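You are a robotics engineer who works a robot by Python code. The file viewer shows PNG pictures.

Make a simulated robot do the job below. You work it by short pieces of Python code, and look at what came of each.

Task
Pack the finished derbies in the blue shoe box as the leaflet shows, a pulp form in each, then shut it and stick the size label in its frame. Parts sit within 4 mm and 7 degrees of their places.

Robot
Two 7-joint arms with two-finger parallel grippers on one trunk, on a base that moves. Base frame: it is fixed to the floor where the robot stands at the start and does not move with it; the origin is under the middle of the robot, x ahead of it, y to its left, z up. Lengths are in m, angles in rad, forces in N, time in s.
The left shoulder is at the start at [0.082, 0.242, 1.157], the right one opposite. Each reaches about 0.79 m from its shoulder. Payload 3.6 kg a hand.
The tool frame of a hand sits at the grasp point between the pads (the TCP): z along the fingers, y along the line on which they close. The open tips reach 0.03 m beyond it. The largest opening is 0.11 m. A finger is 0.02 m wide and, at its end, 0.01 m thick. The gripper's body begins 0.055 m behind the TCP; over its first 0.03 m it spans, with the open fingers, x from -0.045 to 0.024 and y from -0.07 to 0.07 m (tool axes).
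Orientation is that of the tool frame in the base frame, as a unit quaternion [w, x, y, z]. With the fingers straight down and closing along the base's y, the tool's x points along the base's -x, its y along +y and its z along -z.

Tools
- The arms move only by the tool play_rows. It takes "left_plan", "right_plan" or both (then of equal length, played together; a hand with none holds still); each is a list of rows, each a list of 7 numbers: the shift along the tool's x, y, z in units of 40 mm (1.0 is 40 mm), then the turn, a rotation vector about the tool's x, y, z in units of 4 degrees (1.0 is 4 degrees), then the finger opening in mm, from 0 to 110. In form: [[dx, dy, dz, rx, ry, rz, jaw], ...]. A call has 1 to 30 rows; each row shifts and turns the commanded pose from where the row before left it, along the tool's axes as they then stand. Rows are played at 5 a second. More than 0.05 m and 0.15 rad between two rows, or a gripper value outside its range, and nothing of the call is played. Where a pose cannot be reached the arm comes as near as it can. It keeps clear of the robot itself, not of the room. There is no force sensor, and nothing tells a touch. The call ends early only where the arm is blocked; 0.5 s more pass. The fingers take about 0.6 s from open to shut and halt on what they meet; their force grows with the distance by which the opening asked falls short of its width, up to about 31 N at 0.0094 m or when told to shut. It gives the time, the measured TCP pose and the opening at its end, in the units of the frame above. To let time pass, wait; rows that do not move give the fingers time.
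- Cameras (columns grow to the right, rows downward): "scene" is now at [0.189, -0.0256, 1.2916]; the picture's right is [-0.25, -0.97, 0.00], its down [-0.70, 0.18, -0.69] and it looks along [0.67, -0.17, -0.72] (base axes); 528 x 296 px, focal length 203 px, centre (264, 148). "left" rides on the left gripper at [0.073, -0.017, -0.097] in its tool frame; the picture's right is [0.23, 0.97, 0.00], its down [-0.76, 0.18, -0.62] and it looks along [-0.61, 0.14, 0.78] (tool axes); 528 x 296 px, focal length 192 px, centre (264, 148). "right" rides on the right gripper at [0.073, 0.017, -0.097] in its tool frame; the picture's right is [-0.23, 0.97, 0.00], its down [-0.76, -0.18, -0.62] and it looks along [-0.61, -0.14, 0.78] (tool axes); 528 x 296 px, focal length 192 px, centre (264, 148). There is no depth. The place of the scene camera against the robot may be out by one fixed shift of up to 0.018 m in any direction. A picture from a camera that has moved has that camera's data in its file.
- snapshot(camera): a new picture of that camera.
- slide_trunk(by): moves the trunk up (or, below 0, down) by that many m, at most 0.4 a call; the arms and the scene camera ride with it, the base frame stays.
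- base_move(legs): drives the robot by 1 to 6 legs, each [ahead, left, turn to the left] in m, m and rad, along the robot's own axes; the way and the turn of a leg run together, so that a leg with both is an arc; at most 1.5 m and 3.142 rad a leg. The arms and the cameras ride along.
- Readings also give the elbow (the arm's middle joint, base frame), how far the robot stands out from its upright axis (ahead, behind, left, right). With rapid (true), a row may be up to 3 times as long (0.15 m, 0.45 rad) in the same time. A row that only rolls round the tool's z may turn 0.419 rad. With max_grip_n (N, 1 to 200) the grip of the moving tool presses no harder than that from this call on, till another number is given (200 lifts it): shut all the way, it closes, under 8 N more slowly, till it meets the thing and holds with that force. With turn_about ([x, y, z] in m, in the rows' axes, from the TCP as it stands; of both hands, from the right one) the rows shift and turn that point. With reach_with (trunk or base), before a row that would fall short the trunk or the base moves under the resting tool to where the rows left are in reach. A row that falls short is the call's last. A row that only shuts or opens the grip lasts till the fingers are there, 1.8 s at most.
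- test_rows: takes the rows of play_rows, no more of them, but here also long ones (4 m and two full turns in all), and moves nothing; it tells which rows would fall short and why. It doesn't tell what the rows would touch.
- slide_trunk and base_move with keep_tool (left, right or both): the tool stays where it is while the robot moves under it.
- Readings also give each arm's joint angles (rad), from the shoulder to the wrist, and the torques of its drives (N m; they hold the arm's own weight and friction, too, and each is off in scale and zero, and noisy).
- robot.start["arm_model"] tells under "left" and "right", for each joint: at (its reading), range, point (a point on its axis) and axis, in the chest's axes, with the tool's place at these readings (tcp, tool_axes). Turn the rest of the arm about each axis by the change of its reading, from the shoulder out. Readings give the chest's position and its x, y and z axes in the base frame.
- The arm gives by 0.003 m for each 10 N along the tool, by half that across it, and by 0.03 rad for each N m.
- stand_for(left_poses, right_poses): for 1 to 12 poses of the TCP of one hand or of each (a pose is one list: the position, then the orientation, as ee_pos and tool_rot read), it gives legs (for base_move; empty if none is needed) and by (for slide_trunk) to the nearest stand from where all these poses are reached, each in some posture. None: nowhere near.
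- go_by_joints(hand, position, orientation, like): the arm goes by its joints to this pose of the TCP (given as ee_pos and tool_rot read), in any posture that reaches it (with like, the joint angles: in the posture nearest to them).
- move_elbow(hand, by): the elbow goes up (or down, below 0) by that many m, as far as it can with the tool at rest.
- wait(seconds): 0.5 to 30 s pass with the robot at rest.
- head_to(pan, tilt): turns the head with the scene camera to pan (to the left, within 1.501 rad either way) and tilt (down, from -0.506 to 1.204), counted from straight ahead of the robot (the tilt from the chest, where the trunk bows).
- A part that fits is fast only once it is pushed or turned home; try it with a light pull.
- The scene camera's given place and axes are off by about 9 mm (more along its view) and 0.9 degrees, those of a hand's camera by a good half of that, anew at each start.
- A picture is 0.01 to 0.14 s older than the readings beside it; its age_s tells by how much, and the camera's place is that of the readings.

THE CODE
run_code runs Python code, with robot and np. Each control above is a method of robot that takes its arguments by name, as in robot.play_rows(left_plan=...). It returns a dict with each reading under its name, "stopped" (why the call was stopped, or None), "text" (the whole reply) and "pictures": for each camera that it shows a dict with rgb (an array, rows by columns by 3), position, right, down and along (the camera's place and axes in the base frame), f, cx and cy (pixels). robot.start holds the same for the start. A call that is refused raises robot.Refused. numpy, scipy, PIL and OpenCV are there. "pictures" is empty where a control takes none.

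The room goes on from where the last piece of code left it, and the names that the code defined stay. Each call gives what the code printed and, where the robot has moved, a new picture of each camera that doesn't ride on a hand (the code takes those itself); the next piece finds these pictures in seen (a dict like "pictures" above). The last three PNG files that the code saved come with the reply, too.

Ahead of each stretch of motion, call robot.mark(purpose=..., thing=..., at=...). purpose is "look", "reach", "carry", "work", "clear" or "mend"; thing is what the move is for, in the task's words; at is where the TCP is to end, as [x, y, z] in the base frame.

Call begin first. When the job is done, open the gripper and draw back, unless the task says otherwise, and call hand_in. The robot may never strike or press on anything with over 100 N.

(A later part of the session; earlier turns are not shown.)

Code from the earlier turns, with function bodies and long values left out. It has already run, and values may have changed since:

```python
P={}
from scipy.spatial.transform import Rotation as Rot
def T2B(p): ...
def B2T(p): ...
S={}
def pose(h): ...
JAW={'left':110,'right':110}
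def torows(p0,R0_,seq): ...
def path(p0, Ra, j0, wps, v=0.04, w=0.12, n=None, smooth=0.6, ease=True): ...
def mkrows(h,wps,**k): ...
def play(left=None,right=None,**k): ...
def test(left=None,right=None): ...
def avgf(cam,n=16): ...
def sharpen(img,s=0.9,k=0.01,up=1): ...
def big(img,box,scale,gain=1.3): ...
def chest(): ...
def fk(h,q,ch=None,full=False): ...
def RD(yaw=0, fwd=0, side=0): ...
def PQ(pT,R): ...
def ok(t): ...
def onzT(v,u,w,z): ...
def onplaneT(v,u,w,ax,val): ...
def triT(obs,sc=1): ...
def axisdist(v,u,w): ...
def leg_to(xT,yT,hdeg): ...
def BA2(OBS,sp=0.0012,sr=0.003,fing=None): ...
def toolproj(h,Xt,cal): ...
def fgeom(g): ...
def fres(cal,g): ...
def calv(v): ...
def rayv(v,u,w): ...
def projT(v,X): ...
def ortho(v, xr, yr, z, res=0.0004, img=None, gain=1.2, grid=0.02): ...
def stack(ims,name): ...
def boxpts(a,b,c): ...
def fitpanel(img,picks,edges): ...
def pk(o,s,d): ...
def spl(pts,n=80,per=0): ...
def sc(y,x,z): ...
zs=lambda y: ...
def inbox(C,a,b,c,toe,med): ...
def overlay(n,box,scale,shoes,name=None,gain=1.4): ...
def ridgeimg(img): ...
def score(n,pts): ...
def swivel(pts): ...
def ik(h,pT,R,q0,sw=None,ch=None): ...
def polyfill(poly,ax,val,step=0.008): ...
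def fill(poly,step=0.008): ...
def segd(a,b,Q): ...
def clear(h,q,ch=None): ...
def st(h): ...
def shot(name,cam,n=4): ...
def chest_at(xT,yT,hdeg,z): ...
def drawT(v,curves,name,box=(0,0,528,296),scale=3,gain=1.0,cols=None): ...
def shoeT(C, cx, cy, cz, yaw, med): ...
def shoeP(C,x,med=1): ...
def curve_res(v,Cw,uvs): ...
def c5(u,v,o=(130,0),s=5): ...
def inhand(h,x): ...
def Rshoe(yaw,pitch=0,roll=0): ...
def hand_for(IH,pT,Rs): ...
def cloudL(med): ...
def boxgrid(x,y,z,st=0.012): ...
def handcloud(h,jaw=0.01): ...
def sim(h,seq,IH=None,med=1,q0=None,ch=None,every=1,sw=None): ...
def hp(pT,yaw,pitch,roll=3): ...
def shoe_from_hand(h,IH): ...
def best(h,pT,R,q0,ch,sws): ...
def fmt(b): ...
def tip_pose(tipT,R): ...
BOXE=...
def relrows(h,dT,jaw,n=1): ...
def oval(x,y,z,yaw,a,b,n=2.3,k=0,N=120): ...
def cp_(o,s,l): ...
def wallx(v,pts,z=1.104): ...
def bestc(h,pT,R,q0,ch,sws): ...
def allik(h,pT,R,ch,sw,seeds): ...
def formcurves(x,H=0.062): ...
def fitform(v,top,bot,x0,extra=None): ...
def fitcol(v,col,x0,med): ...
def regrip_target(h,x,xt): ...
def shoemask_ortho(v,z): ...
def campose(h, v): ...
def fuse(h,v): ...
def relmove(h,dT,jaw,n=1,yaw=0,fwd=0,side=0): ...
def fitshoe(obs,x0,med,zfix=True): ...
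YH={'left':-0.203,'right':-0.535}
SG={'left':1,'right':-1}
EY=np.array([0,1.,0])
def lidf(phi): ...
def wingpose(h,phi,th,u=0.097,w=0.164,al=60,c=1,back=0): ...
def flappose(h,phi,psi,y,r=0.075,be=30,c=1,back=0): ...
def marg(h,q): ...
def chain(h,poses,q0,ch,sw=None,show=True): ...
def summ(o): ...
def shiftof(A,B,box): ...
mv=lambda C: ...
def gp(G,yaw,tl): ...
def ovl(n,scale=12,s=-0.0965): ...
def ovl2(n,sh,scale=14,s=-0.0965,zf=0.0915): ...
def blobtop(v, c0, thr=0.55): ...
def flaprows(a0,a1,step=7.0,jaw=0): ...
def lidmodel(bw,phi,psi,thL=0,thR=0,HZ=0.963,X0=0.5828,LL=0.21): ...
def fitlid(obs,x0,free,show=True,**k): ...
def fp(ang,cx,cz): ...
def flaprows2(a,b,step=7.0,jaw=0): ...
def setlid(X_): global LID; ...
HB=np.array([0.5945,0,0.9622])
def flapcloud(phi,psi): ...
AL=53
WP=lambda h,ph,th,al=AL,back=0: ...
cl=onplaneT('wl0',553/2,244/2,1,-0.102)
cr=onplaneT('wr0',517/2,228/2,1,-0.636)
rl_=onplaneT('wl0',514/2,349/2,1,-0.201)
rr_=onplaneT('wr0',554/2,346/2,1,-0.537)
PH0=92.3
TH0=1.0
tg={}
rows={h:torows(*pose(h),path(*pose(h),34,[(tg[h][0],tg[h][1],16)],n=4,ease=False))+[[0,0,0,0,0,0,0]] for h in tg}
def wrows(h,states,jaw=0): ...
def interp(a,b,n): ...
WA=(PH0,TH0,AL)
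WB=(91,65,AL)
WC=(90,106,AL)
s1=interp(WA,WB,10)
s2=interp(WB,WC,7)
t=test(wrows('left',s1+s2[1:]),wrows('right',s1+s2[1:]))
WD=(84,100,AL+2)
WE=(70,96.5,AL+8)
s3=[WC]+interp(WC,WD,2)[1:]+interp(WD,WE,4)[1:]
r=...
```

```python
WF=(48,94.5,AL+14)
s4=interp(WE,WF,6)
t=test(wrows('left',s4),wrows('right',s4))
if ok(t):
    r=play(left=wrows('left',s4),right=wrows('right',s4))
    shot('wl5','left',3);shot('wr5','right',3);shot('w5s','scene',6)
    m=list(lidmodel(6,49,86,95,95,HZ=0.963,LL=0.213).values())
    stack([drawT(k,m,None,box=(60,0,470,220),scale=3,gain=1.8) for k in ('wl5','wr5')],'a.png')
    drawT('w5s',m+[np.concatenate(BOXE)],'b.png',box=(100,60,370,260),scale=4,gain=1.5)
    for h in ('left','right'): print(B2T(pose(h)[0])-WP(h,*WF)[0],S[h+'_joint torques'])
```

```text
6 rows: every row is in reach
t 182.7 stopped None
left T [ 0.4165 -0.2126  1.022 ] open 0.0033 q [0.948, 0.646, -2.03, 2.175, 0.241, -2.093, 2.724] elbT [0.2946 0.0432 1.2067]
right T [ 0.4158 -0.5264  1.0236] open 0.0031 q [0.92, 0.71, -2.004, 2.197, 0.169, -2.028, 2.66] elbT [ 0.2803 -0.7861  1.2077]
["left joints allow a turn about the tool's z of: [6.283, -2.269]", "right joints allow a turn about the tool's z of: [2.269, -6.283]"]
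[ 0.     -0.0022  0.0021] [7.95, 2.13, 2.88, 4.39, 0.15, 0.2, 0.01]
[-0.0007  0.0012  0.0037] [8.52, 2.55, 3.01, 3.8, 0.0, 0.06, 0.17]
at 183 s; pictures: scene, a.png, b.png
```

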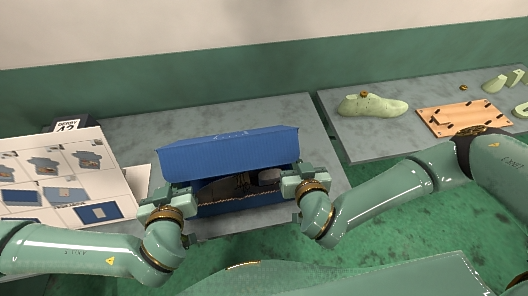

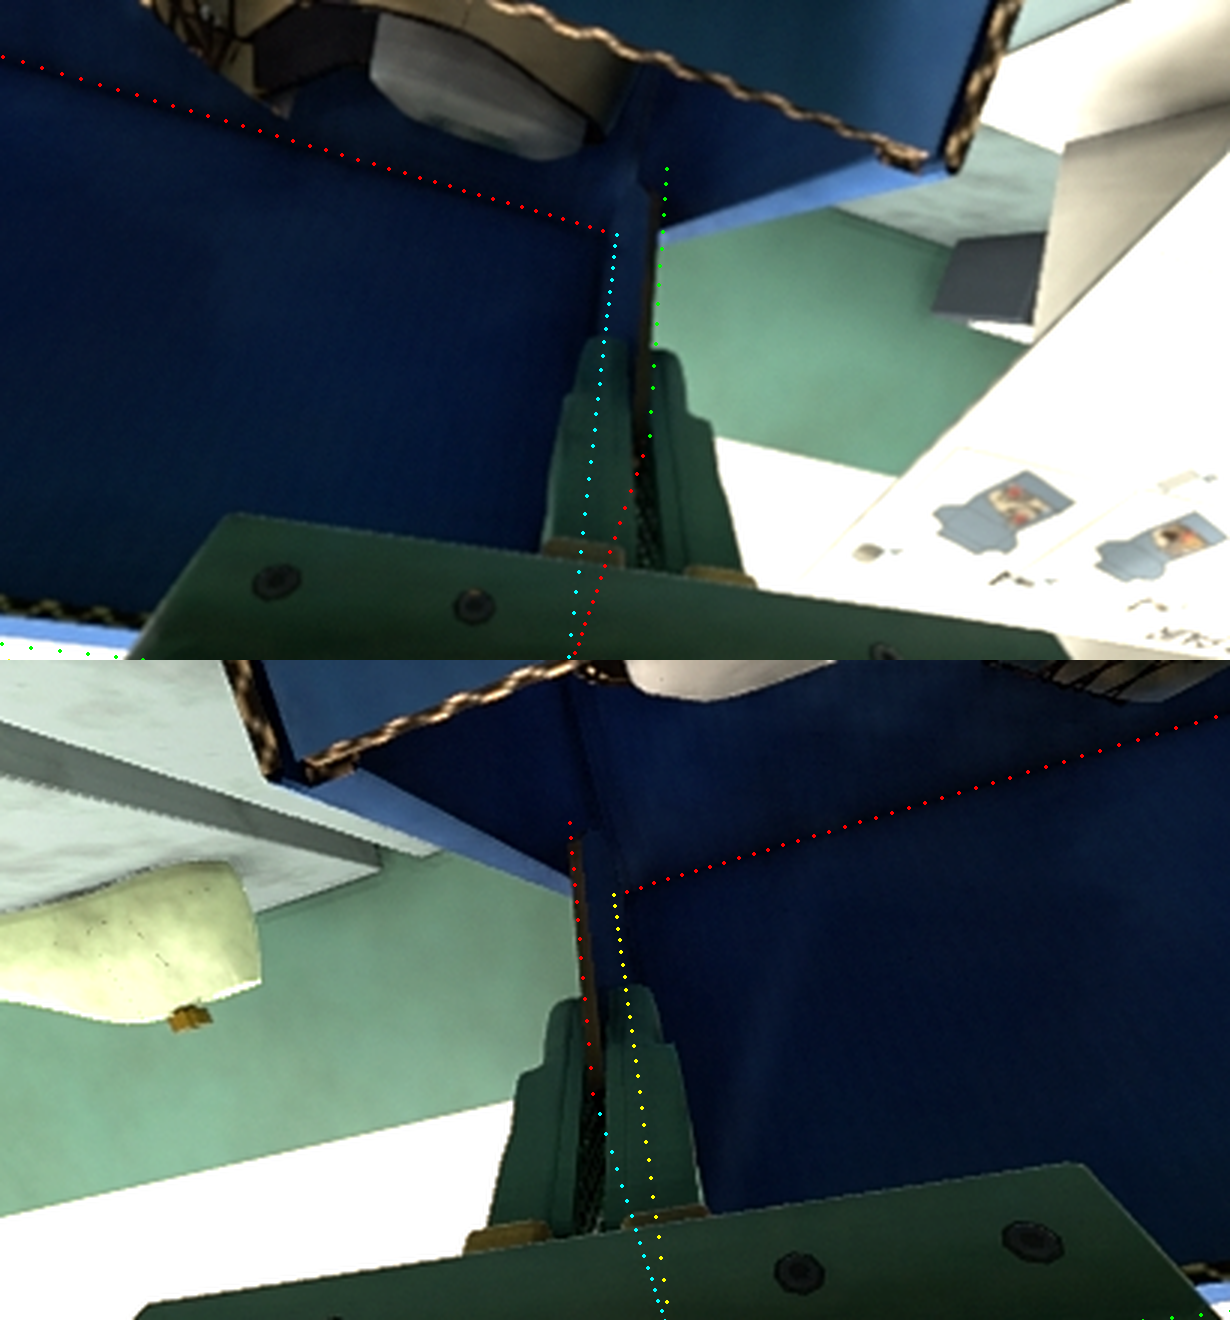

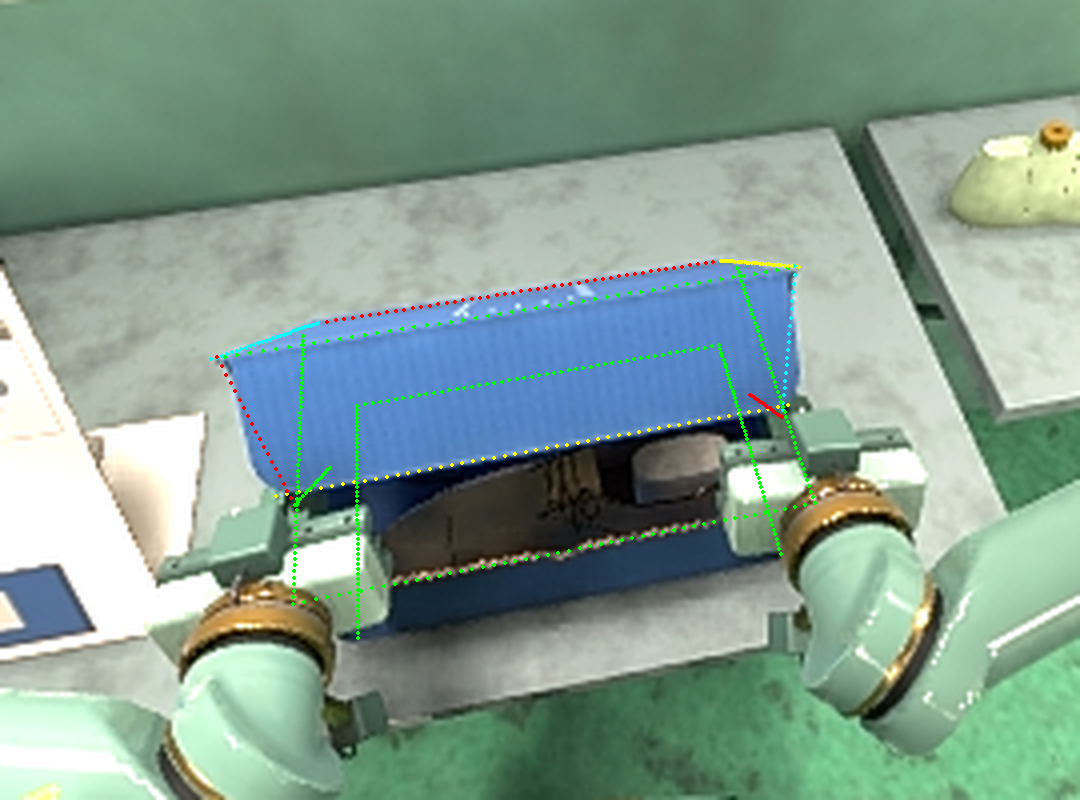

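```python
LL=0.2125;SIDE=18;YV=-0.41
def vpose(phi,psi,a=0.04,b=0.036,gap=0.0,hx=None):
    H=HB.copy()
    if hx is not None: H[0]=hx
    d,n=lidf(phi);t=np.radians(psi);f_=d*np.cos(t)+n*np.sin(t);fo=d*np.sin(t)-n*np.cos(t)
    C=H+LL*d;A_=C+a*f_+0.0015*fo;B_=C-b*d-0.0015*n
    u=B_-A_;g=np.linalg.norm(u);pit=np.degrees(np.arctan2(u[2],u[0]));ax=np.array([np.sin(np.radians(pit)),0,-np.cos(np.radians(pit))])
    ext=0.03*np.cos(np.radians(SIDE))+0.009*np.sin(np.radians(SIDE))
    return (A_+B_)/2-(ext+gap)*ax+YV*EY,RD(90,pit,SIDE),g*1000,pit,A_,B_,C+0.08*f_
for s_ in [(49,86),(40,96),(30,104),(22,104),(14,104)]:
    v_=vpose(*s_);print(s_,v_[0].round(3),'g %.1f pitch %.1f'%v_[2:4],'A',v_[4].round(3),'B',v_[5].round(3),'tip',v_[6].round(3))
def lidcloud(phi,psi,th=92):
    d,n=lidf(phi);pts=[flapcloud(phi,psi),np.array([HB+w_*d+y_*EY for w_ in np.linspace(0,0.213,30) for y_ in np.linspace(-0.203,-0.535,50)])]
    for h in YH:
        t=np.radians(th);e=SG[h]*EY*np.cos(t)+n*np.sin(t)
        pts.append(np.array([HB+YH[h]*EY+u_*e+w_*d for u_ in np.linspace(0,0.101,18) for w_ in np.linspace(0.09*(u_/0.101)**2,0.205-0.41*u_,25)]))
    return np.concatenate(pts)
LID=lidcloud(49,86)
p,R=pose('right');v0=vpose(49,86,gap=0.003)
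from scipy.spatial.transform import Slerp
sl=Slerp([0,1],Rot.from_matrix([R,v0[1]]));Rs=lambda f_:sl(f_).as_matrix()
print('turn',np.degrees(Rot.from_matrix(R.T@v0[1]).magnitude()))
wv=[(p-0.05*R[:,2],R,22),(T2B([0.345,-0.51,1.10]),Rs(0.25),30),(T2B([0.385,-0.45,1.175]),Rs(0.7),50),(T2B(v0[0]+[-0.004,0,0.042]),v0[1],v0[2]),(T2B(v0[0]),v0[1],v0[2])]
sim('right',path(p,R,22,wv,v=0.035,w=0.13),every=2)
JAW['right']=22;rv=mkrows('right',wv,v=0.035,w=0.13);JAW['right']=0
t=test(None,rv)
```

```text
(49, 86) [ 0.453 -0.41   1.129] g 57.7 pitch -3.3 A [0.422 0.    1.1  ] B [0.48  0.    1.096] tip [0.391 0.    1.074]
(40, 96) [ 0.428 -0.41   1.102] g 53.2 pitch 11.2 A [0.408 0.    1.066] B [0.46  0.    1.077] tip [0.387 0.    1.032]
(30, 104) [ 0.407 -0.41   1.069] g 49.3 pitch 25.7 A [0.398 0.    1.03 ] B [0.442 0.    1.052] tip [0.388 0.    0.992]
(22, 104) [ 0.394 -0.41   1.042] g 49.3 pitch 33.7 A [0.39  0.    1.002] B [0.431 0.    1.03 ] tip [0.386 0.    0.963]
(14, 104) [ 0.384 -0.41   1.013] g 49.3 pitch 41.7 A [0.387 0.    0.974] B [0.424 0.    1.006] tip [0.388 0.    0.934]
turn 104.37062048711391
 0 [ 0.399 -0.526  1.031] e0.0 q[ 0.88  0.72 -1.99  2.24  0.17 -2.09  2.66] sw-98 arm lid[0.315 0.165 0.048] leaf[0.756 0.537] hand 0.006 box 0.046 wall 0.428
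 2 [ 0.363 -0.521  1.06 ] e0.0 q[ 0.9   0.77 -2.05  2.43  0.19 -2.14  2.56] sw-101 arm lid[0.33  0.204 0.079] leaf[0.761 0.571] hand 0.017 box 0.074 wall 0.464
 4 [ 0.35  -0.513  1.09 ] e24.4 q[ 0.02  0.8  -1.05  2.49 -0.14 -1.46  1.47] sw-137 arm lid[0.392 0.214 0.084] leaf[0.764 0.584] hand 0.010 box 0.101 wall 0.474
 6 [ 0.353 -0.498  1.115] e48.0 q[ 0.23  0.83 -1.04  2.49  0.26 -1.42  1.22] sw-125 arm lid[0.375 0.191 0.064] leaf[0.764 0.575] hand 0.019 box 0.123 wall 0.468
 8 [ 0.365 -0.48   1.137] e41.1 q[ 0.23  0.55 -0.6   2.49  1.06 -1.87  0.8 ] sw-143 arm lid[0.32  0.202 0.085] leaf[0.755 0.568] hand 0.027 box 0.142 wall 0.453
10 [ 0.377 -0.462  1.16 ] e16.7 q[ 0.19  0.03 -0.31  2.49  1.69 -2.84  0.92] sw-175 arm lid[0.237 0.179 0.116] leaf[0.628 0.568] hand 0.035 box 0.163 wall 0.440
12 [ 0.394 -0.444  1.175] e0.0 q[ 0.46  0.24 -0.48  2.4   2.01 -2.81  1.1 ] sw-157 arm lid[0.207 0.168 0.126] leaf[0.66  0.555] hand 0.033 box 0.178 wall 0.421
14 [ 0.423 -0.426  1.175] e0.0 q[ 0.65  0.24 -0.56  2.15  2.19 -2.81  1.  ] sw-151 arm lid[0.184 0.153 0.111] leaf[0.648 0.517] hand 0.021 box 0.180 wall 0.383
16 [ 0.448 -0.411  1.165] e0.0 q[ 0.78  0.2  -0.64  1.9   2.31 -2.84  0.85] sw-148 arm lid[0.17  0.131 0.096] leaf[0.63  0.477] hand 0.021 box 0.176 wall 0.349
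18 [ 0.453 -0.41   1.132] e0.0 q[ 0.68  0.14 -0.59  1.87  2.16 -2.84  0.72] sw-154 arm lid[0.159 0.115 0.064] leaf[0.618 0.46 ] hand 0.004 box 0.146 wall 0.344
19 rows: right hand would fall short: row 5, 6, 7, 8, 9, 10, 11, 12, 13, 14, 15 (row 5: joint 4 at its end (1 is at the shoulder); short by 0.017 m and 0.122 rad; another posture of the arm reaches the last pose; with reach_with the robot looks for a place from which the rows are in reach)
at 183 s; pictures: scene
```

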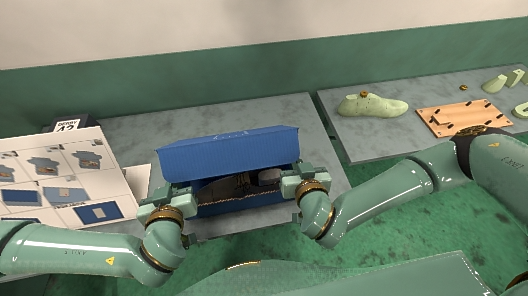

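```python
YV=-0.42;v0=vpose(49,86,gap=0.003)
wv=[(p-0.036*R[:,2],R,22),(T2B([0.388,-0.575,1.062]),Rs(0.14),24),(T2B([0.445,-0.585,1.145]),Rs(0.62),36),(T2B([0.45,-0.50,1.178]),Rs(0.95),52),(T2B(v0[0]+[-0.002,-0.012,0.04]),v0[1],v0[2]),(T2B(v0[0]),v0[1],v0[2])]
sim('right',path(p,R,22,wv,v=0.035,w=0.13),every=1)
JAW['right']=22;rv=mkrows('right',wv,v=0.035,w=0.13);JAW['right']=0
def vrows(states,**k):
    seq=[vpose(*s_,**k) for s_ in states];return seq,torows(T2B(seq[0][0]),seq[0][1],[(T2B(s_[0]),s_[1],s_[2]) for s_ in seq[1:]])
stv=[(49,86),(45,89),(41,94),(37,99),(33,102),(29,104),(25,104),(21,104),(17,104),(15,104)]
seq,rv2=vrows(stv)
t=test(None,rv+rv2)
```

```text
0 [ 0.399 -0.526  1.031] e0.0 q[ 0.88  0.72 -1.99  2.25  0.17 -2.09  2.66] sw-99 arm lid[0.316 0.166 0.048] leaf[0.756 0.538] hand 0.006 box 0.046 wall 0.429
 1 [ 0.385 -0.538  1.045] e0.0 q[ 0.94  0.79 -2.06  2.34  0.14 -2.06  2.61] sw-94 arm lid[0.338 0.184 0.059] leaf[0.762 0.565] hand 0.007 box 0.059 wall 0.444
 2 [ 0.387 -0.563  1.056] e0.0 q[ 1.12  0.93 -2.2   2.42  0.07 -1.82  2.48] sw-78 arm lid[0.376 0.192 0.067] leaf[0.764 0.6  ] hand 0.011 box 0.070 wall 0.440
 3 [ 0.393 -0.576  1.069] e0.0 q[ 1.29  1.03 -2.31  2.46  0.02 -1.58  2.31] sw-69 arm lid[0.402 0.199 0.077] leaf[0.764 0.623] hand 0.019 box 0.080 wall 0.432
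 4 [ 0.401 -0.577  1.081] e0.0 q[ 1.46  1.08 -2.37  2.48  0.05 -1.36  2.13] sw-66 arm lid[0.415 0.203 0.081] leaf[0.764 0.633] hand 0.018 box 0.091 wall 0.423
 5 [ 0.409 -0.579  1.093] e0.0 q[ 1.64  1.12 -2.44  2.49  0.12 -1.15  1.93] sw-64 arm lid[0.425 0.21  0.088] leaf[0.764 0.641] hand 0.018 box 0.101 wall 0.413
 6 [ 0.418 -0.58   1.105] e0.0 q[ 1.83  1.14 -2.53  2.47  0.23 -0.94  1.72] sw-63 arm lid[0.431 0.219 0.094] leaf[0.764 0.647] hand 0.019 box 0.112 wall 0.404
 7 [ 0.426 -0.582  1.117] e0.0 q[ 1.96  1.15 -2.55  2.44  0.43 -0.77  1.42] sw-64 arm lid[0.434 0.225 0.099] leaf[0.764 0.651] hand 0.018 box 0.123 wall 0.395
 8 [ 0.434 -0.583  1.13 ] e0.0 q[ 2.06  1.15 -2.55  2.39  0.73 -0.65  1.05] sw-65 arm lid[0.435 0.228 0.1  ] leaf[0.764 0.654] hand 0.019 box 0.135 wall 0.386
 9 [ 0.442 -0.583  1.141] e0.0 q[ 2.14  1.12 -2.55  2.33  1.09 -0.59  0.67] sw-64 arm lid[0.435 0.233 0.103] leaf[0.764 0.654] hand 0.021 box 0.146 wall 0.378
10 [ 0.446 -0.571  1.15 ] e0.0 q[ 2.19  1.02 -2.55  2.28  1.38 -0.57  0.4 ] sw-62 arm lid[0.435 0.232 0.101] leaf[0.764 0.644] hand 0.014 box 0.154 wall 0.375
11 [ 0.447 -0.553  1.157] e0.0 q[ 2.2   0.93 -2.5   2.23  1.63 -0.6   0.19] sw-60 arm lid[0.435 0.23  0.097] leaf[0.764 0.626] hand 0.018 box 0.161 wall 0.368
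12 [ 0.448 -0.535  1.164] e0.0 q[ 2.17  0.85 -2.43  2.18  1.87 -0.68  0.01] sw-59 arm lid[0.434 0.229 0.097] leaf[0.764 0.607] hand 0.021 box 0.169 wall 0.362
13 [ 0.449 -0.517  1.171] e0.0 q[ 2.14  0.77 -2.35  2.11  2.06 -0.79 -0.12] sw-60 arm lid[0.432 0.231 0.102] leaf[0.764 0.586] hand 0.026 box 0.178 wall 0.356
14 [ 0.45  -0.495  1.176] e0.0 q[ 2.1   0.68 -2.28  2.04  2.21 -0.9  -0.21] sw-59 arm lid[0.428 0.234 0.107] leaf[0.764 0.561] hand 0.029 box 0.185 wall 0.351
15 [ 0.451 -0.463  1.175] e0.0 q[ 2.07  0.57 -2.24  1.98  2.25 -0.9  -0.2 ] sw-58 arm lid[0.418 0.232 0.106] leaf[0.763 0.529] hand 0.029 box 0.186 wall 0.348
16 [ 0.451 -0.434  1.165] e0.0 q[ 2.03  0.47 -2.21  1.92  2.27 -0.9  -0.19] sw-57 arm lid[0.404 0.223 0.096] leaf[0.756 0.496] hand 0.024 box 0.177 wall 0.346
17 [ 0.452 -0.423  1.144] e0.0 q[ 1.98  0.43 -2.23  1.9   2.22 -0.86 -0.18] sw-56 arm lid[0.391 0.202 0.075] leaf[0.748 0.477] hand 0.011 box 0.157 wall 0.345
18 [ 0.453 -0.42   1.132] e0.0 q[ 1.96  0.41 -2.24  1.88  2.19 -0.83 -0.18] sw-56 arm lid[0.384 0.19  0.064] leaf[0.743 0.469] hand 0.004 box 0.146 wall 0.344
28 rows: every row is in reach
at 183 s; pictures: scene
```

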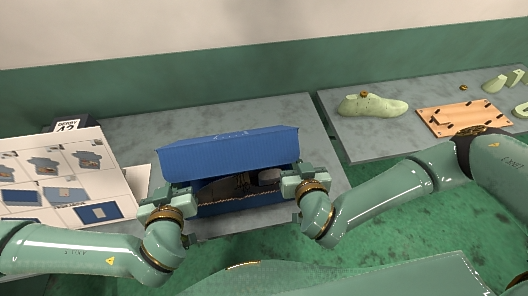

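```python
wv=[(p-0.048*R[:,2],R,20),(T2B([0.378,-0.578,1.056]),Rs(0.10),22),(T2B([0.45,-0.592,1.135]),Rs(0.60),36),(T2B([0.45,-0.51,1.18]),Rs(0.95),52),(T2B(v0[0]+[-0.002,-0.012,0.04]),v0[1],v0[2]),(T2B(v0[0]+[0,0,0.003]),v0[1],v0[2])]
pp=path(p,R,20,wv,v=0.033,w=0.13,smooth=0.4)
sim('right',pp[:12],every=1)
rv=torows(p,R,pp)
t=test(None,rv)
if ok(t):
    robot.mark(purpose='reach',thing='lid of the shoe box',at=list(map(float,T2B(v0[0]))))
    r=play(right=[[0,0,0,0,0,0,20]]+rv)
    shot('v0r','right',4);shot('v0l','left',3);shot('v0s','scene',6)
    m=list(lidmodel(6,49,86,95,91,HZ=0.963,LL=0.213).values())
    stack([drawT(k,m,None,box=(60,0,470,220),scale=3,gain=1.3) for k in ('v0r','v0l')],'a.png')
    drawT('v0s',m+[np.concatenate(BOXE)],'b.png',box=(100,60,370,260),scale=4,gain=1.5)
```

```text
0 [ 0.4   -0.526  1.031] e0.0 q[ 0.89  0.72 -1.99  2.24  0.17 -2.09  2.66] sw-98 arm lid[0.315 0.164 0.047] leaf[0.756 0.537] hand 0.005 box 0.045 wall 0.427
 1 [ 0.376 -0.529  1.043] e0.0 q[ 0.83  0.74 -1.99  2.32  0.16 -2.18  2.67] sw-103 arm lid[0.323 0.189 0.067] leaf[0.76  0.554] hand 0.015 box 0.058 wall 0.452
 2 [ 0.375 -0.555  1.051] e0.0 q[ 0.98  0.87 -2.13  2.4   0.09 -1.99  2.58] sw-87 arm lid[0.36  0.198 0.073] leaf[0.764 0.589] hand 0.017 box 0.065 wall 0.453
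 3 [ 0.381 -0.578  1.059] e0.0 q[ 1.15  0.99 -2.26  2.45  0.   -1.76  2.45] sw-72 arm lid[0.391 0.203 0.082] leaf[0.764 0.618] hand 0.027 box 0.072 wall 0.446
 4 [ 0.39  -0.58   1.069] e0.0 q[ 1.32  1.05 -2.33  2.47 -0.   -1.55  2.29] sw-67 arm lid[0.406 0.203 0.082] leaf[0.764 0.629] hand 0.024 box 0.081 wall 0.435
 5 [ 0.4   -0.582  1.08 ] e0.0 q[ 1.48  1.1  -2.4   2.48  0.03 -1.33  2.11] sw-64 arm lid[0.418 0.206 0.085] leaf[0.764 0.638] hand 0.023 box 0.090 wall 0.424
 6 [ 0.41  -0.584  1.091] e0.0 q[ 1.65  1.14 -2.46  2.48  0.09 -1.12  1.92] sw-63 arm lid[0.426 0.211 0.091] leaf[0.764 0.645] hand 0.021 box 0.099 wall 0.413
 7 [ 0.419 -0.586  1.101] e0.0 q[ 1.84  1.15 -2.55  2.46  0.2  -0.92  1.72] sw-62 arm lid[0.431 0.218 0.096] leaf[0.764 0.651] hand 0.021 box 0.109 wall 0.402
 8 [ 0.429 -0.588  1.112] e0.0 q[ 1.94  1.17 -2.55  2.42  0.4  -0.75  1.41] sw-64 arm lid[0.434 0.224 0.1  ] leaf[0.764 0.654] hand 0.021 box 0.119 wall 0.392
 9 [ 0.439 -0.59   1.123] e0.0 q[ 2.04  1.16 -2.55  2.37  0.69 -0.63  1.06] sw-64 arm lid[0.435 0.225 0.1  ] leaf[0.764 0.657] hand 0.022 box 0.129 wall 0.382
10 [ 0.448 -0.591  1.133] e0.0 q[ 2.11  1.13 -2.55  2.3   1.04 -0.56  0.68] sw-64 arm lid[0.435 0.229 0.102] leaf[0.764 0.658] hand 0.023 box 0.139 wall 0.373
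11 [ 0.45  -0.579  1.142] e0.0 q[ 2.16  1.05 -2.55  2.27  1.32 -0.55  0.43] sw-62 arm lid[0.435 0.228 0.098] leaf[0.764 0.647] hand 0.015 box 0.146 wall 0.370
21 rows: every row is in reach
t 187.7 stopped None
left T [ 0.4171 -0.2111  1.0225] open 0.0031 q [0.951, 0.653, -2.028, 2.183, 0.244, -2.086, 2.712] elbT [0.2946 0.0464 1.205 ]
right T [ 0.4536 -0.4218  1.134 ] open 0.0573 q [1.815, 0.501, -2.037, 1.878, 2.11, -1.037, -0.058] elbT [ 0.3722 -0.7298  1.4228]
["right joints allow a turn about the tool's z of: [3.665, -3.142]"]
at 188 s; pictures: scene, a.png, b.png
```

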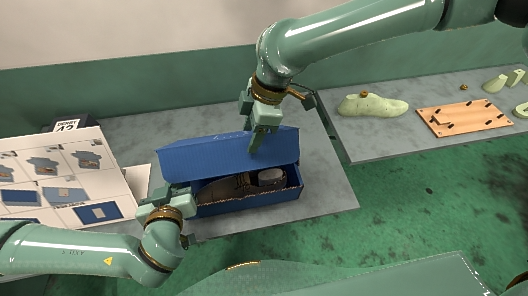

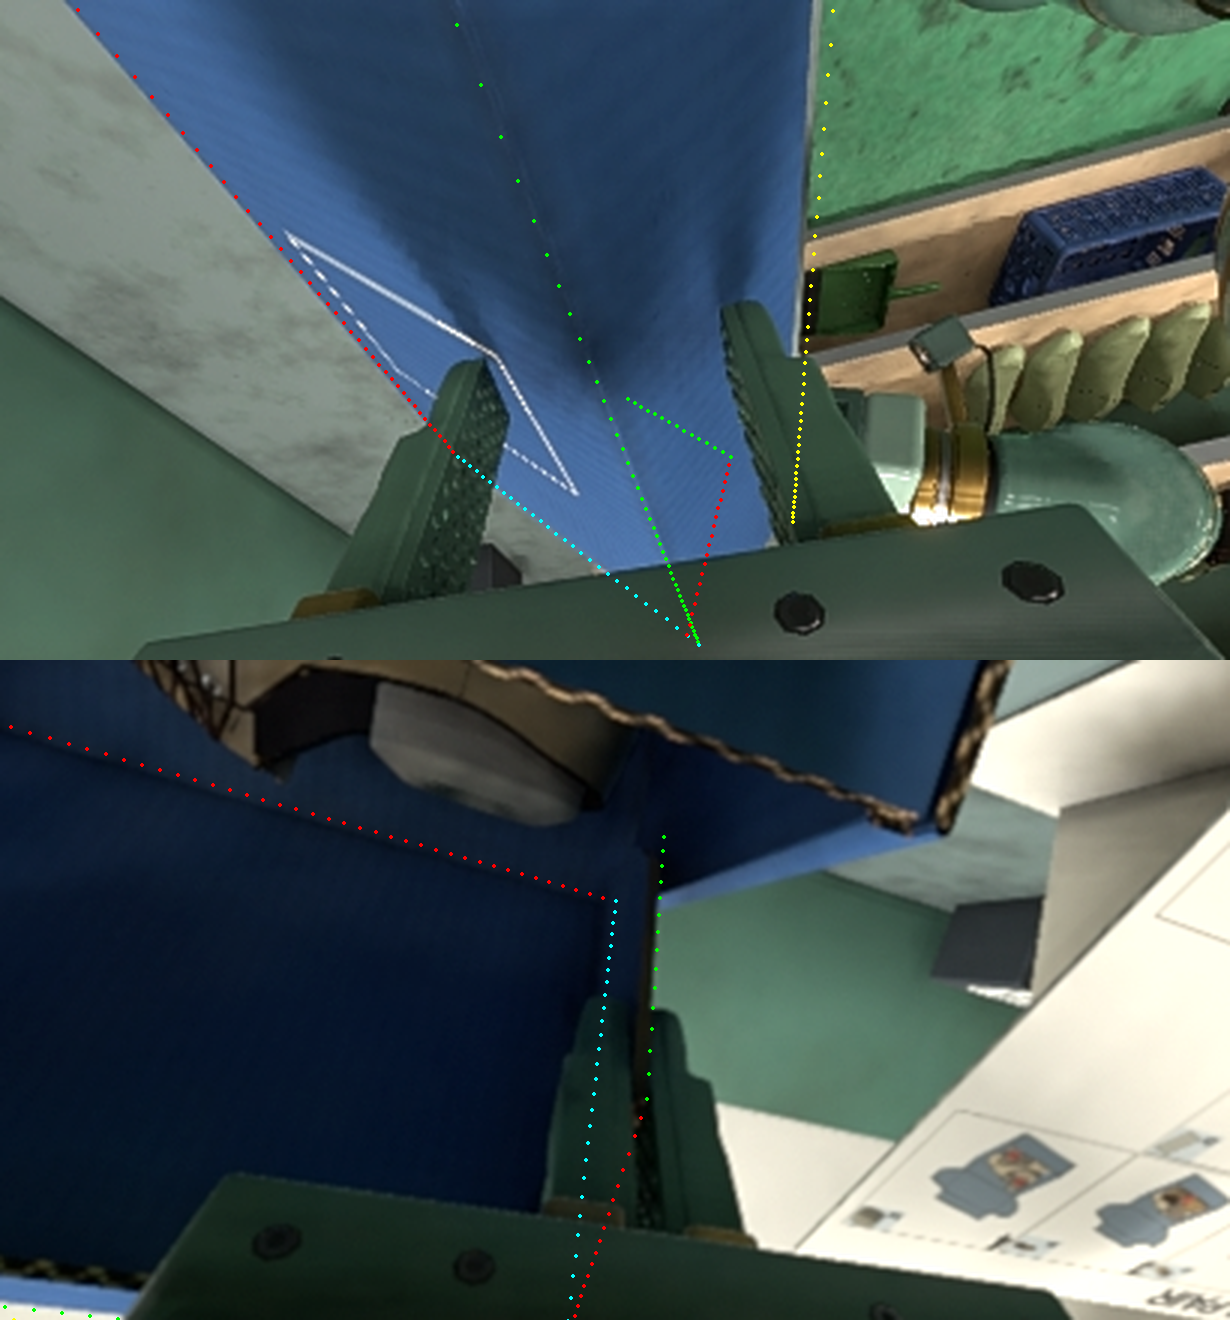

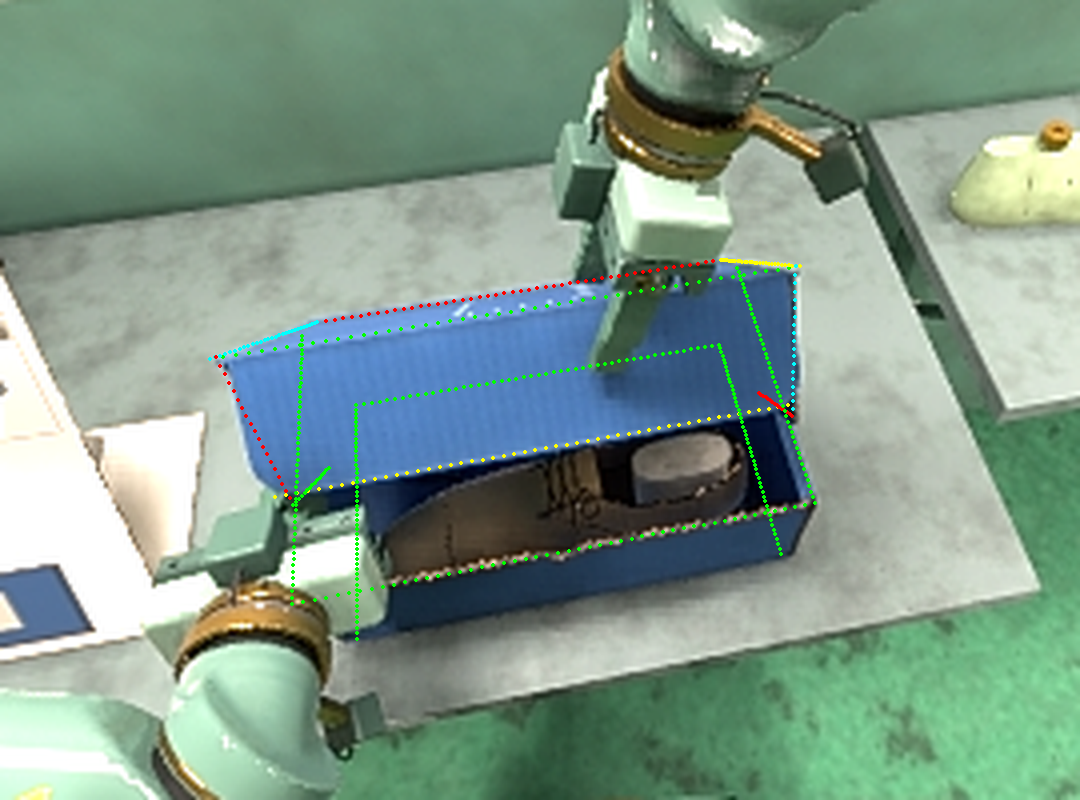

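```python
pl,Rl=pose('left');JAW['left']=20
rl=torows(pl,Rl,path(pl,Rl,20,[(pl-0.048*Rl[:,2],Rl,20),(pl-0.055*Rl[:,2]+T2B([0,0.075,0.0]),Rl,20)],v=0.03,smooth=0.4))
robot.mark(purpose='clear',thing='left wing of the lid',at=list(map(float,pl-0.055*Rl[:,2]+T2B([0,0.075,0.0]))))
t=test(rl,None)
r=play(left=[[0,0,0,0,0,0,20]]+rl)
stv=[(48,88),(44,91),(40,95),(36,99),(32,102),(29,103),(26.5,103)]
seq=[vpose(*s_) for s_ in stv]
fuse('right','v0r')
rr=torows(*pose('right'),[(T2B(s_[0]),s_[1],s_[2]) for s_ in seq])
robot.mark(purpose='work',thing='lid of the shoe box',at=list(map(float,T2B([0.39,-0.42,0.995]))))
r=play(right=rr)
shot('v1r','right',4);shot('v1l','left',3);shot('v1s','scene',6)
m=list(lidmodel(6,26.5,103,91,91,HZ=0.963,LL=0.213).values())
stack([drawT(k,m+[BOXE[0][:0]]+[np.concatenate(BOXE)],None,box=(60,0,470,220),scale=3,gain=1.3) for k in ('v1r','v1l')],'a.png')
drawT('v1s',m+[np.concatenate(BOXE)],'b.png',box=(130,90,340,240),scale=5,gain=1.5)
```

```text
6 rows: every row is in reach
t 189.7 stopped None
left T [ 0.3671 -0.1394  1.0437] open 0.0204 q [0.831, 0.979, -2.019, 2.4, -0.033, -1.96, 2.599] elbT [0.2223 0.1254 1.2321]
right T [ 0.4568 -0.4206  1.1355] open 0.0577 q [1.815, 0.503, -2.039, 1.881, 2.103, -1.033, -0.056] elbT [ 0.373  -0.7324  1.4235]
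["left joints allow a turn about the tool's z of: [6.109, -2.793]"]
t 191.5 stopped None
left T [ 0.367  -0.1392  1.0455] open 0.0204 q [0.826, 0.981, -2.011, 2.402, -0.033, -1.96, 2.594] elbT [0.2204 0.1244 1.2334]
right T [ 0.3993 -0.4196  1.0591] open 0.0502 q [1.576, 0.482, -2.187, 2.297, 0.806, -1.265, 0.934] elbT [ 0.3785 -0.7278  1.354 ]
["right joints allow a turn about the tool's z of: [3.491, -4.363]"]
at 191 s; pictures: scene, a.png, b.png
```

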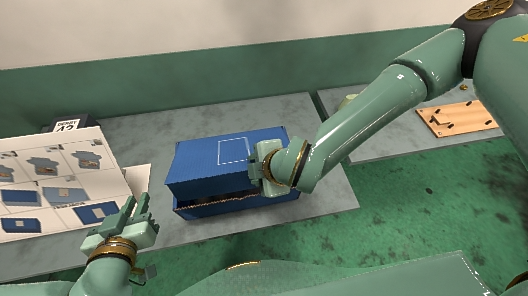

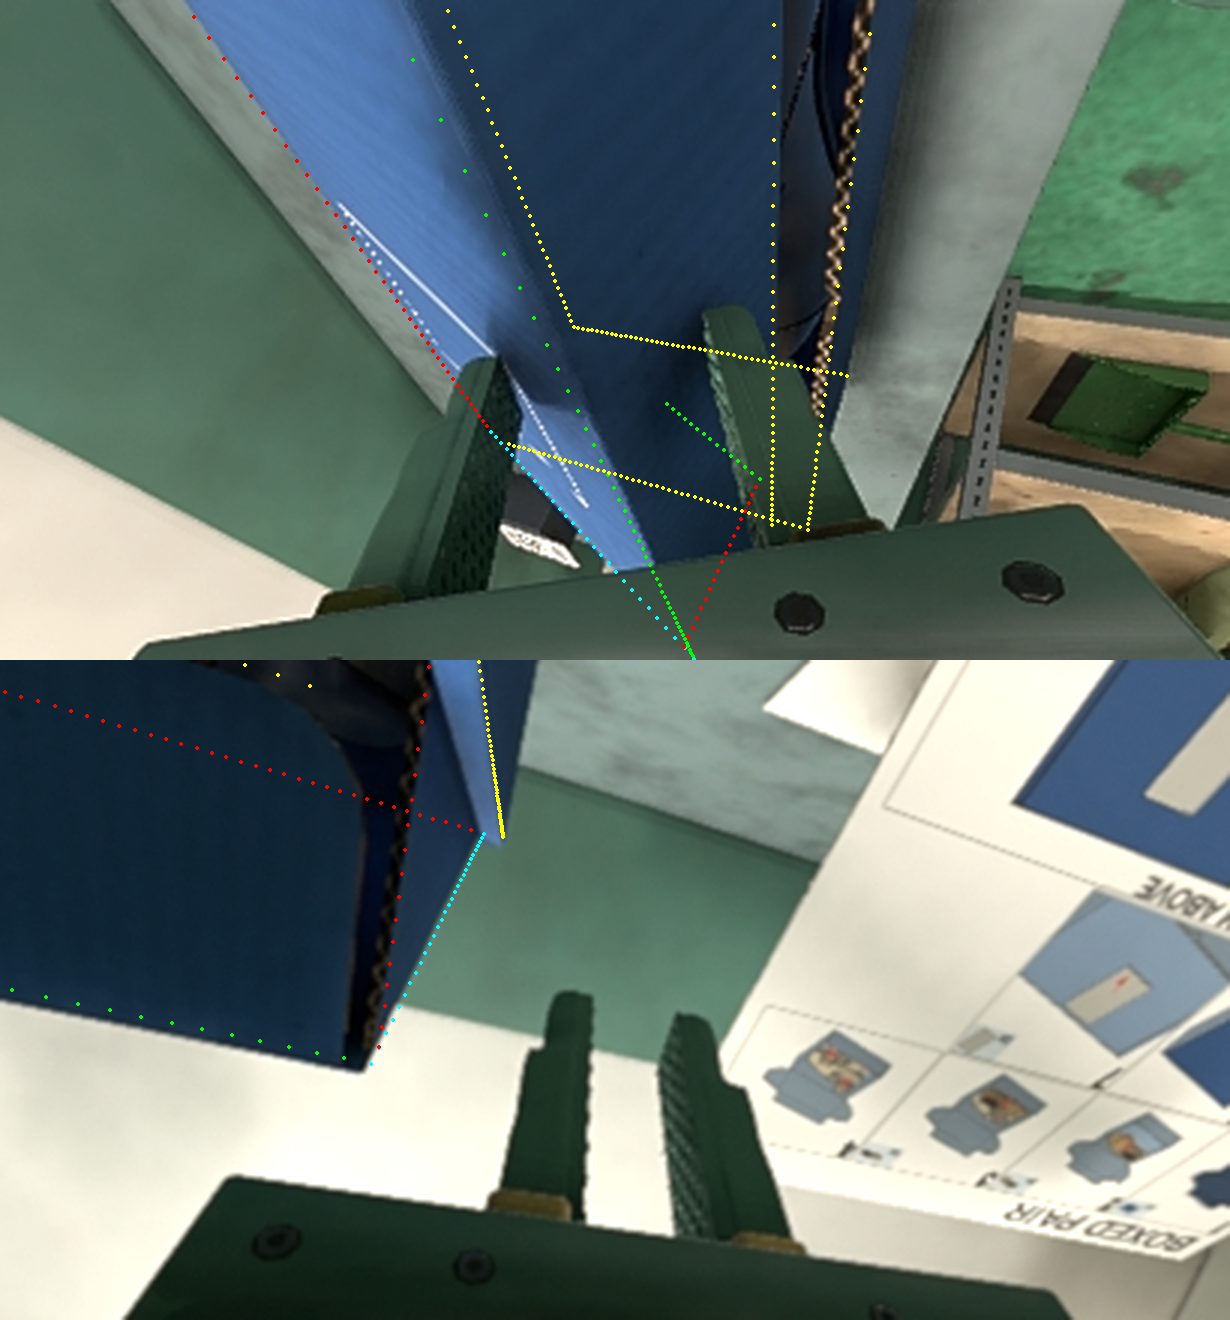

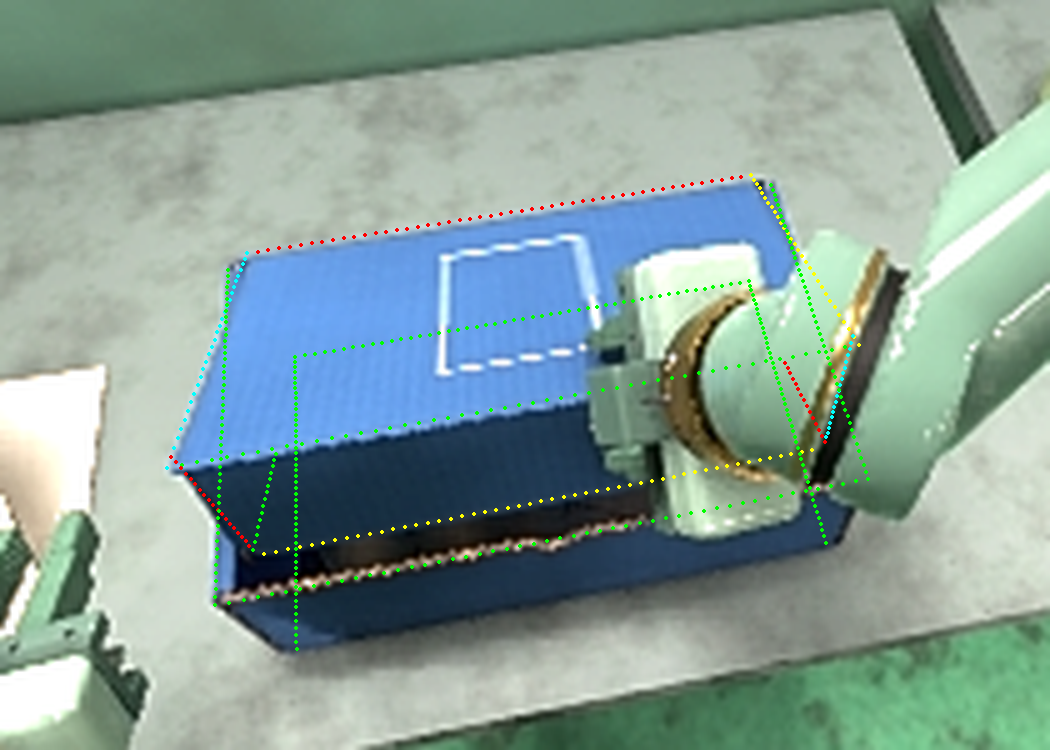

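```python
stv=[(26.5,103),(23.5,103),(20.5,103),(18,102),(16,101)]
seq,rr=vrows(stv)
r=play(right=rr)
shot('v2r','right',4);shot('v2l','left',3);shot('v2s','scene',6)
m=list(lidmodel(5,16.5,100,91,91,HZ=0.963,LL=0.213).values())
stack([drawT(k,m+[np.concatenate(BOXE)],None,box=(60,0,470,220),scale=3,gain=1.5) for k in ('v2r','v2l')],'a.png')
drawT('v2s',m+[np.concatenate(BOXE)],'b.png',box=(130,90,340,240),scale=5,gain=1.5)
print(B2T(pose('right')[0])-seq[-1][0],S['right_joint torques'])
```

```text
t 192.8 stopped None
left T [ 0.3669 -0.1386  1.0453] open 0.0204 q [0.826, 0.981, -2.012, 2.402, -0.033, -1.96, 2.594] elbT [0.2204 0.1244 1.2334]
right T [ 0.3822 -0.4202  1.0223] open 0.0513 q [1.367, 0.461, -2.229, 2.274, 0.536, -1.497, 1.068] elbT [ 0.3676 -0.7205  1.2912]
["right joints allow a turn about the tool's z of: [3.84, -4.538]"]
[-0.0037 -0.0002  0.0009] [10.74, 0.74, 3.66, 2.45, -0.25, -0.19, 0.01]
at 193 s; pictures: scene, a.png, b.png
```

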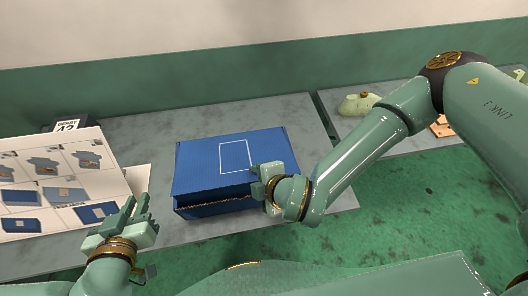

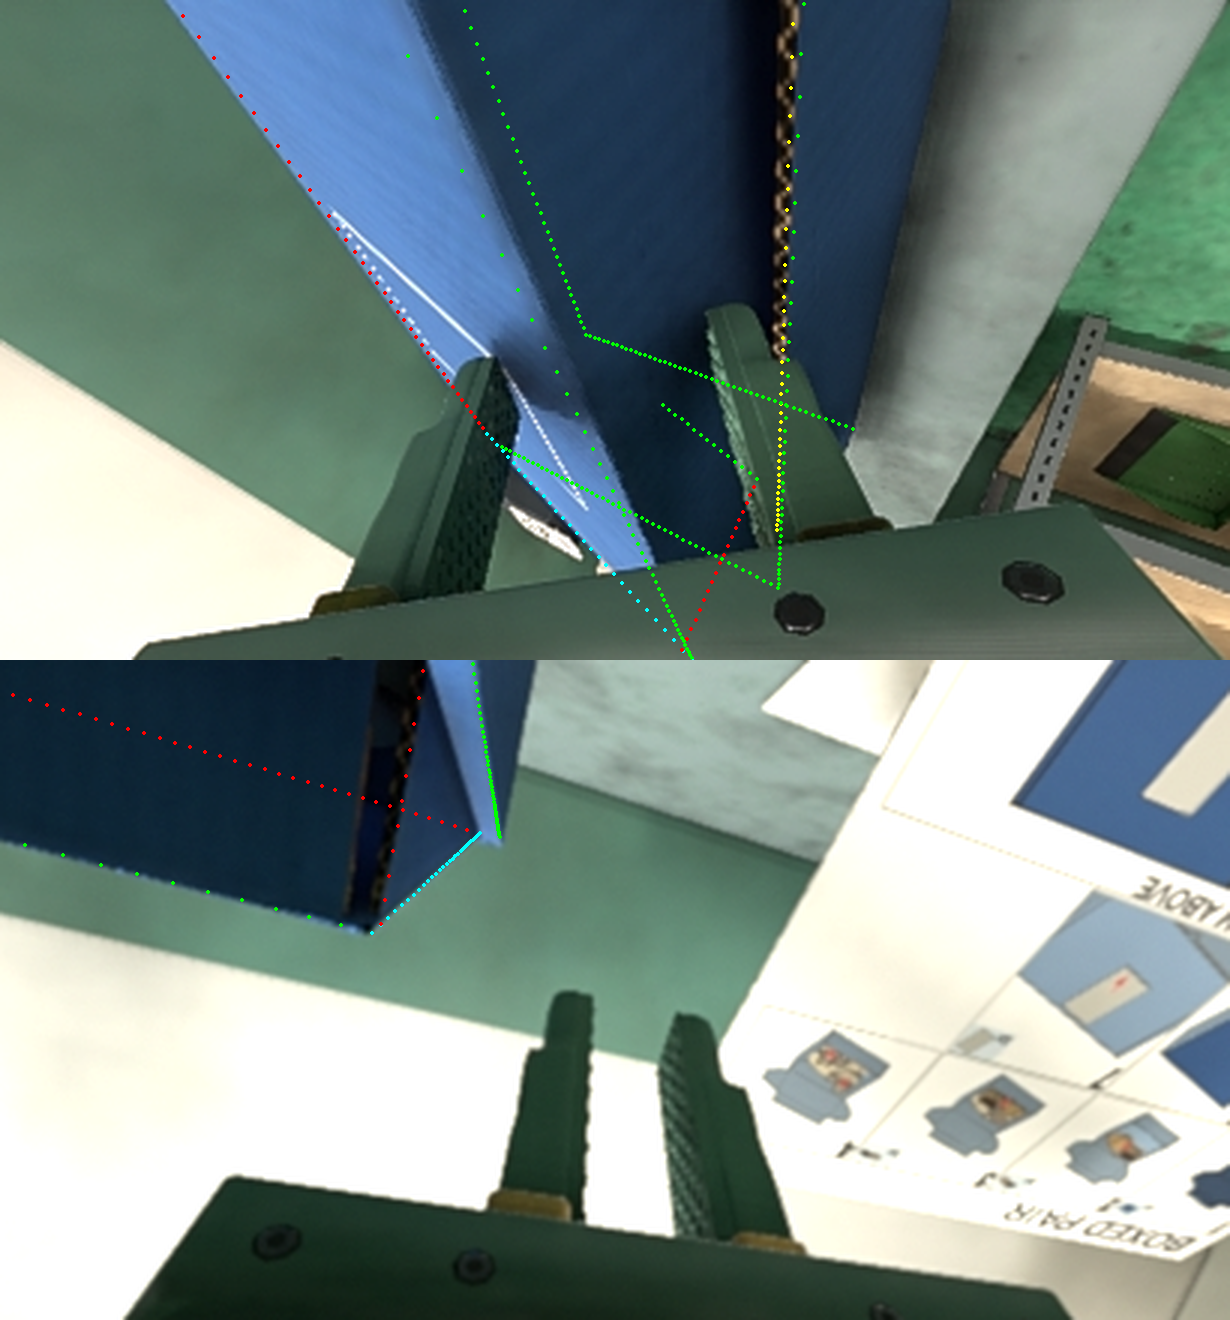

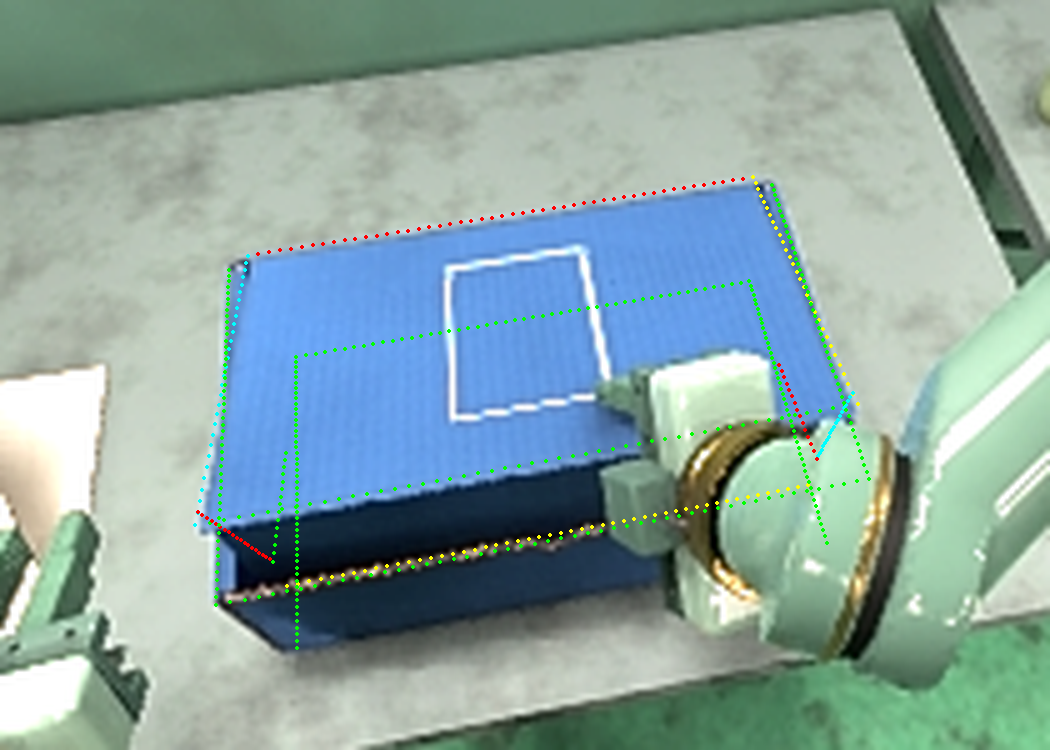

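```python
fuse('right','v2r');p,R=pose('right');pT=B2T(p)
EXT=0.03*np.cos(np.radians(SIDE))+0.009*np.sin(np.radians(SIDE))
pit=seq[-1][3];g=0.0513
def axu(pit): a=np.radians(pit);return np.array([np.sin(a),0,-np.cos(a)]),np.array([np.cos(a),0,np.sin(a)])
ax,u=axu(pit);B0=pT+EXT*ax+g/2*u;print(pit,B0)
def bpose(B_,pit,g):
    ax,u=axu(pit);return T2B(np.array(B_)-EXT*ax-g/2000*u),RD(90,pit,SIDE),g
H2=np.array([0.588,B0[1],0.9637]);rb=np.linalg.norm(B0-H2);a0=np.degrees(np.arcsin((B0[2]-H2[2])/rb));print(rb,a0)
Bat=lambda a:H2+rb*np.array([-np.cos(np.radians(a)),0,np.sin(np.radians(a))])
st_=[(a0,pit-5,57),(a0-0.5,pit-12,64),(a0-2,pit-19,70),(a0-4.5,pit-25,74),(a0-7.5,pit-30,74),(6.5,7,74),(5,7,74)]
rr=torows(p,R,[bpose(Bat(a),pi_,g_) for a,pi_,g_ in st_])
t=test(None,rr)
r=play(right=rr)
shot('v3r','right',4);shot('v3l','left',3);shot('v3s','scene',6)
m=list(lidmodel(2.5,5.5,92,91,91,HZ=0.963,LL=0.213).values())[:2]
stack([drawT(k,m+[np.concatenate(BOXE)],None,box=(60,0,470,220),scale=3,gain=1.5) for k in ('v3r','v3l')],'a.png')
drawT('v3s',m+[np.concatenate(BOXE)],'b.png',box=(130,90,340,240),scale=5,gain=1.5)
print(B2T(pose('right')[0]-bpose(Bat(5),7,74)[0]),S['right_joint torques'])
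```

```text
37.986696972403706 [ 0.4224 -0.4197  1.0136]
0.17293311680343584 16.759191151570377
7 rows: every row is in reach
t 194.6 stopped None
left T [ 0.3672 -0.139   1.0451] open 0.0204 q [0.824, 0.977, -2.012, 2.395, -0.037, -1.958, 2.595] elbT [0.2206 0.1222 1.2307]
right T [ 0.3787 -0.4213  1.0041] open 0.0741 q [1.559, 0.442, -2.243, 2.094, 1.101, -0.871, 0.604] elbT [ 0.3783 -0.7163  1.3479]
["right joints allow a turn about the tool's z of: [2.618, -4.014]"]
[ 0.0035 -0.0016 -0.0012] [11.32, -0.71, 4.5, 2.77, 0.08, 0.31, 0.07]
at 195 s; pictures: scene, a.png, b.png
```

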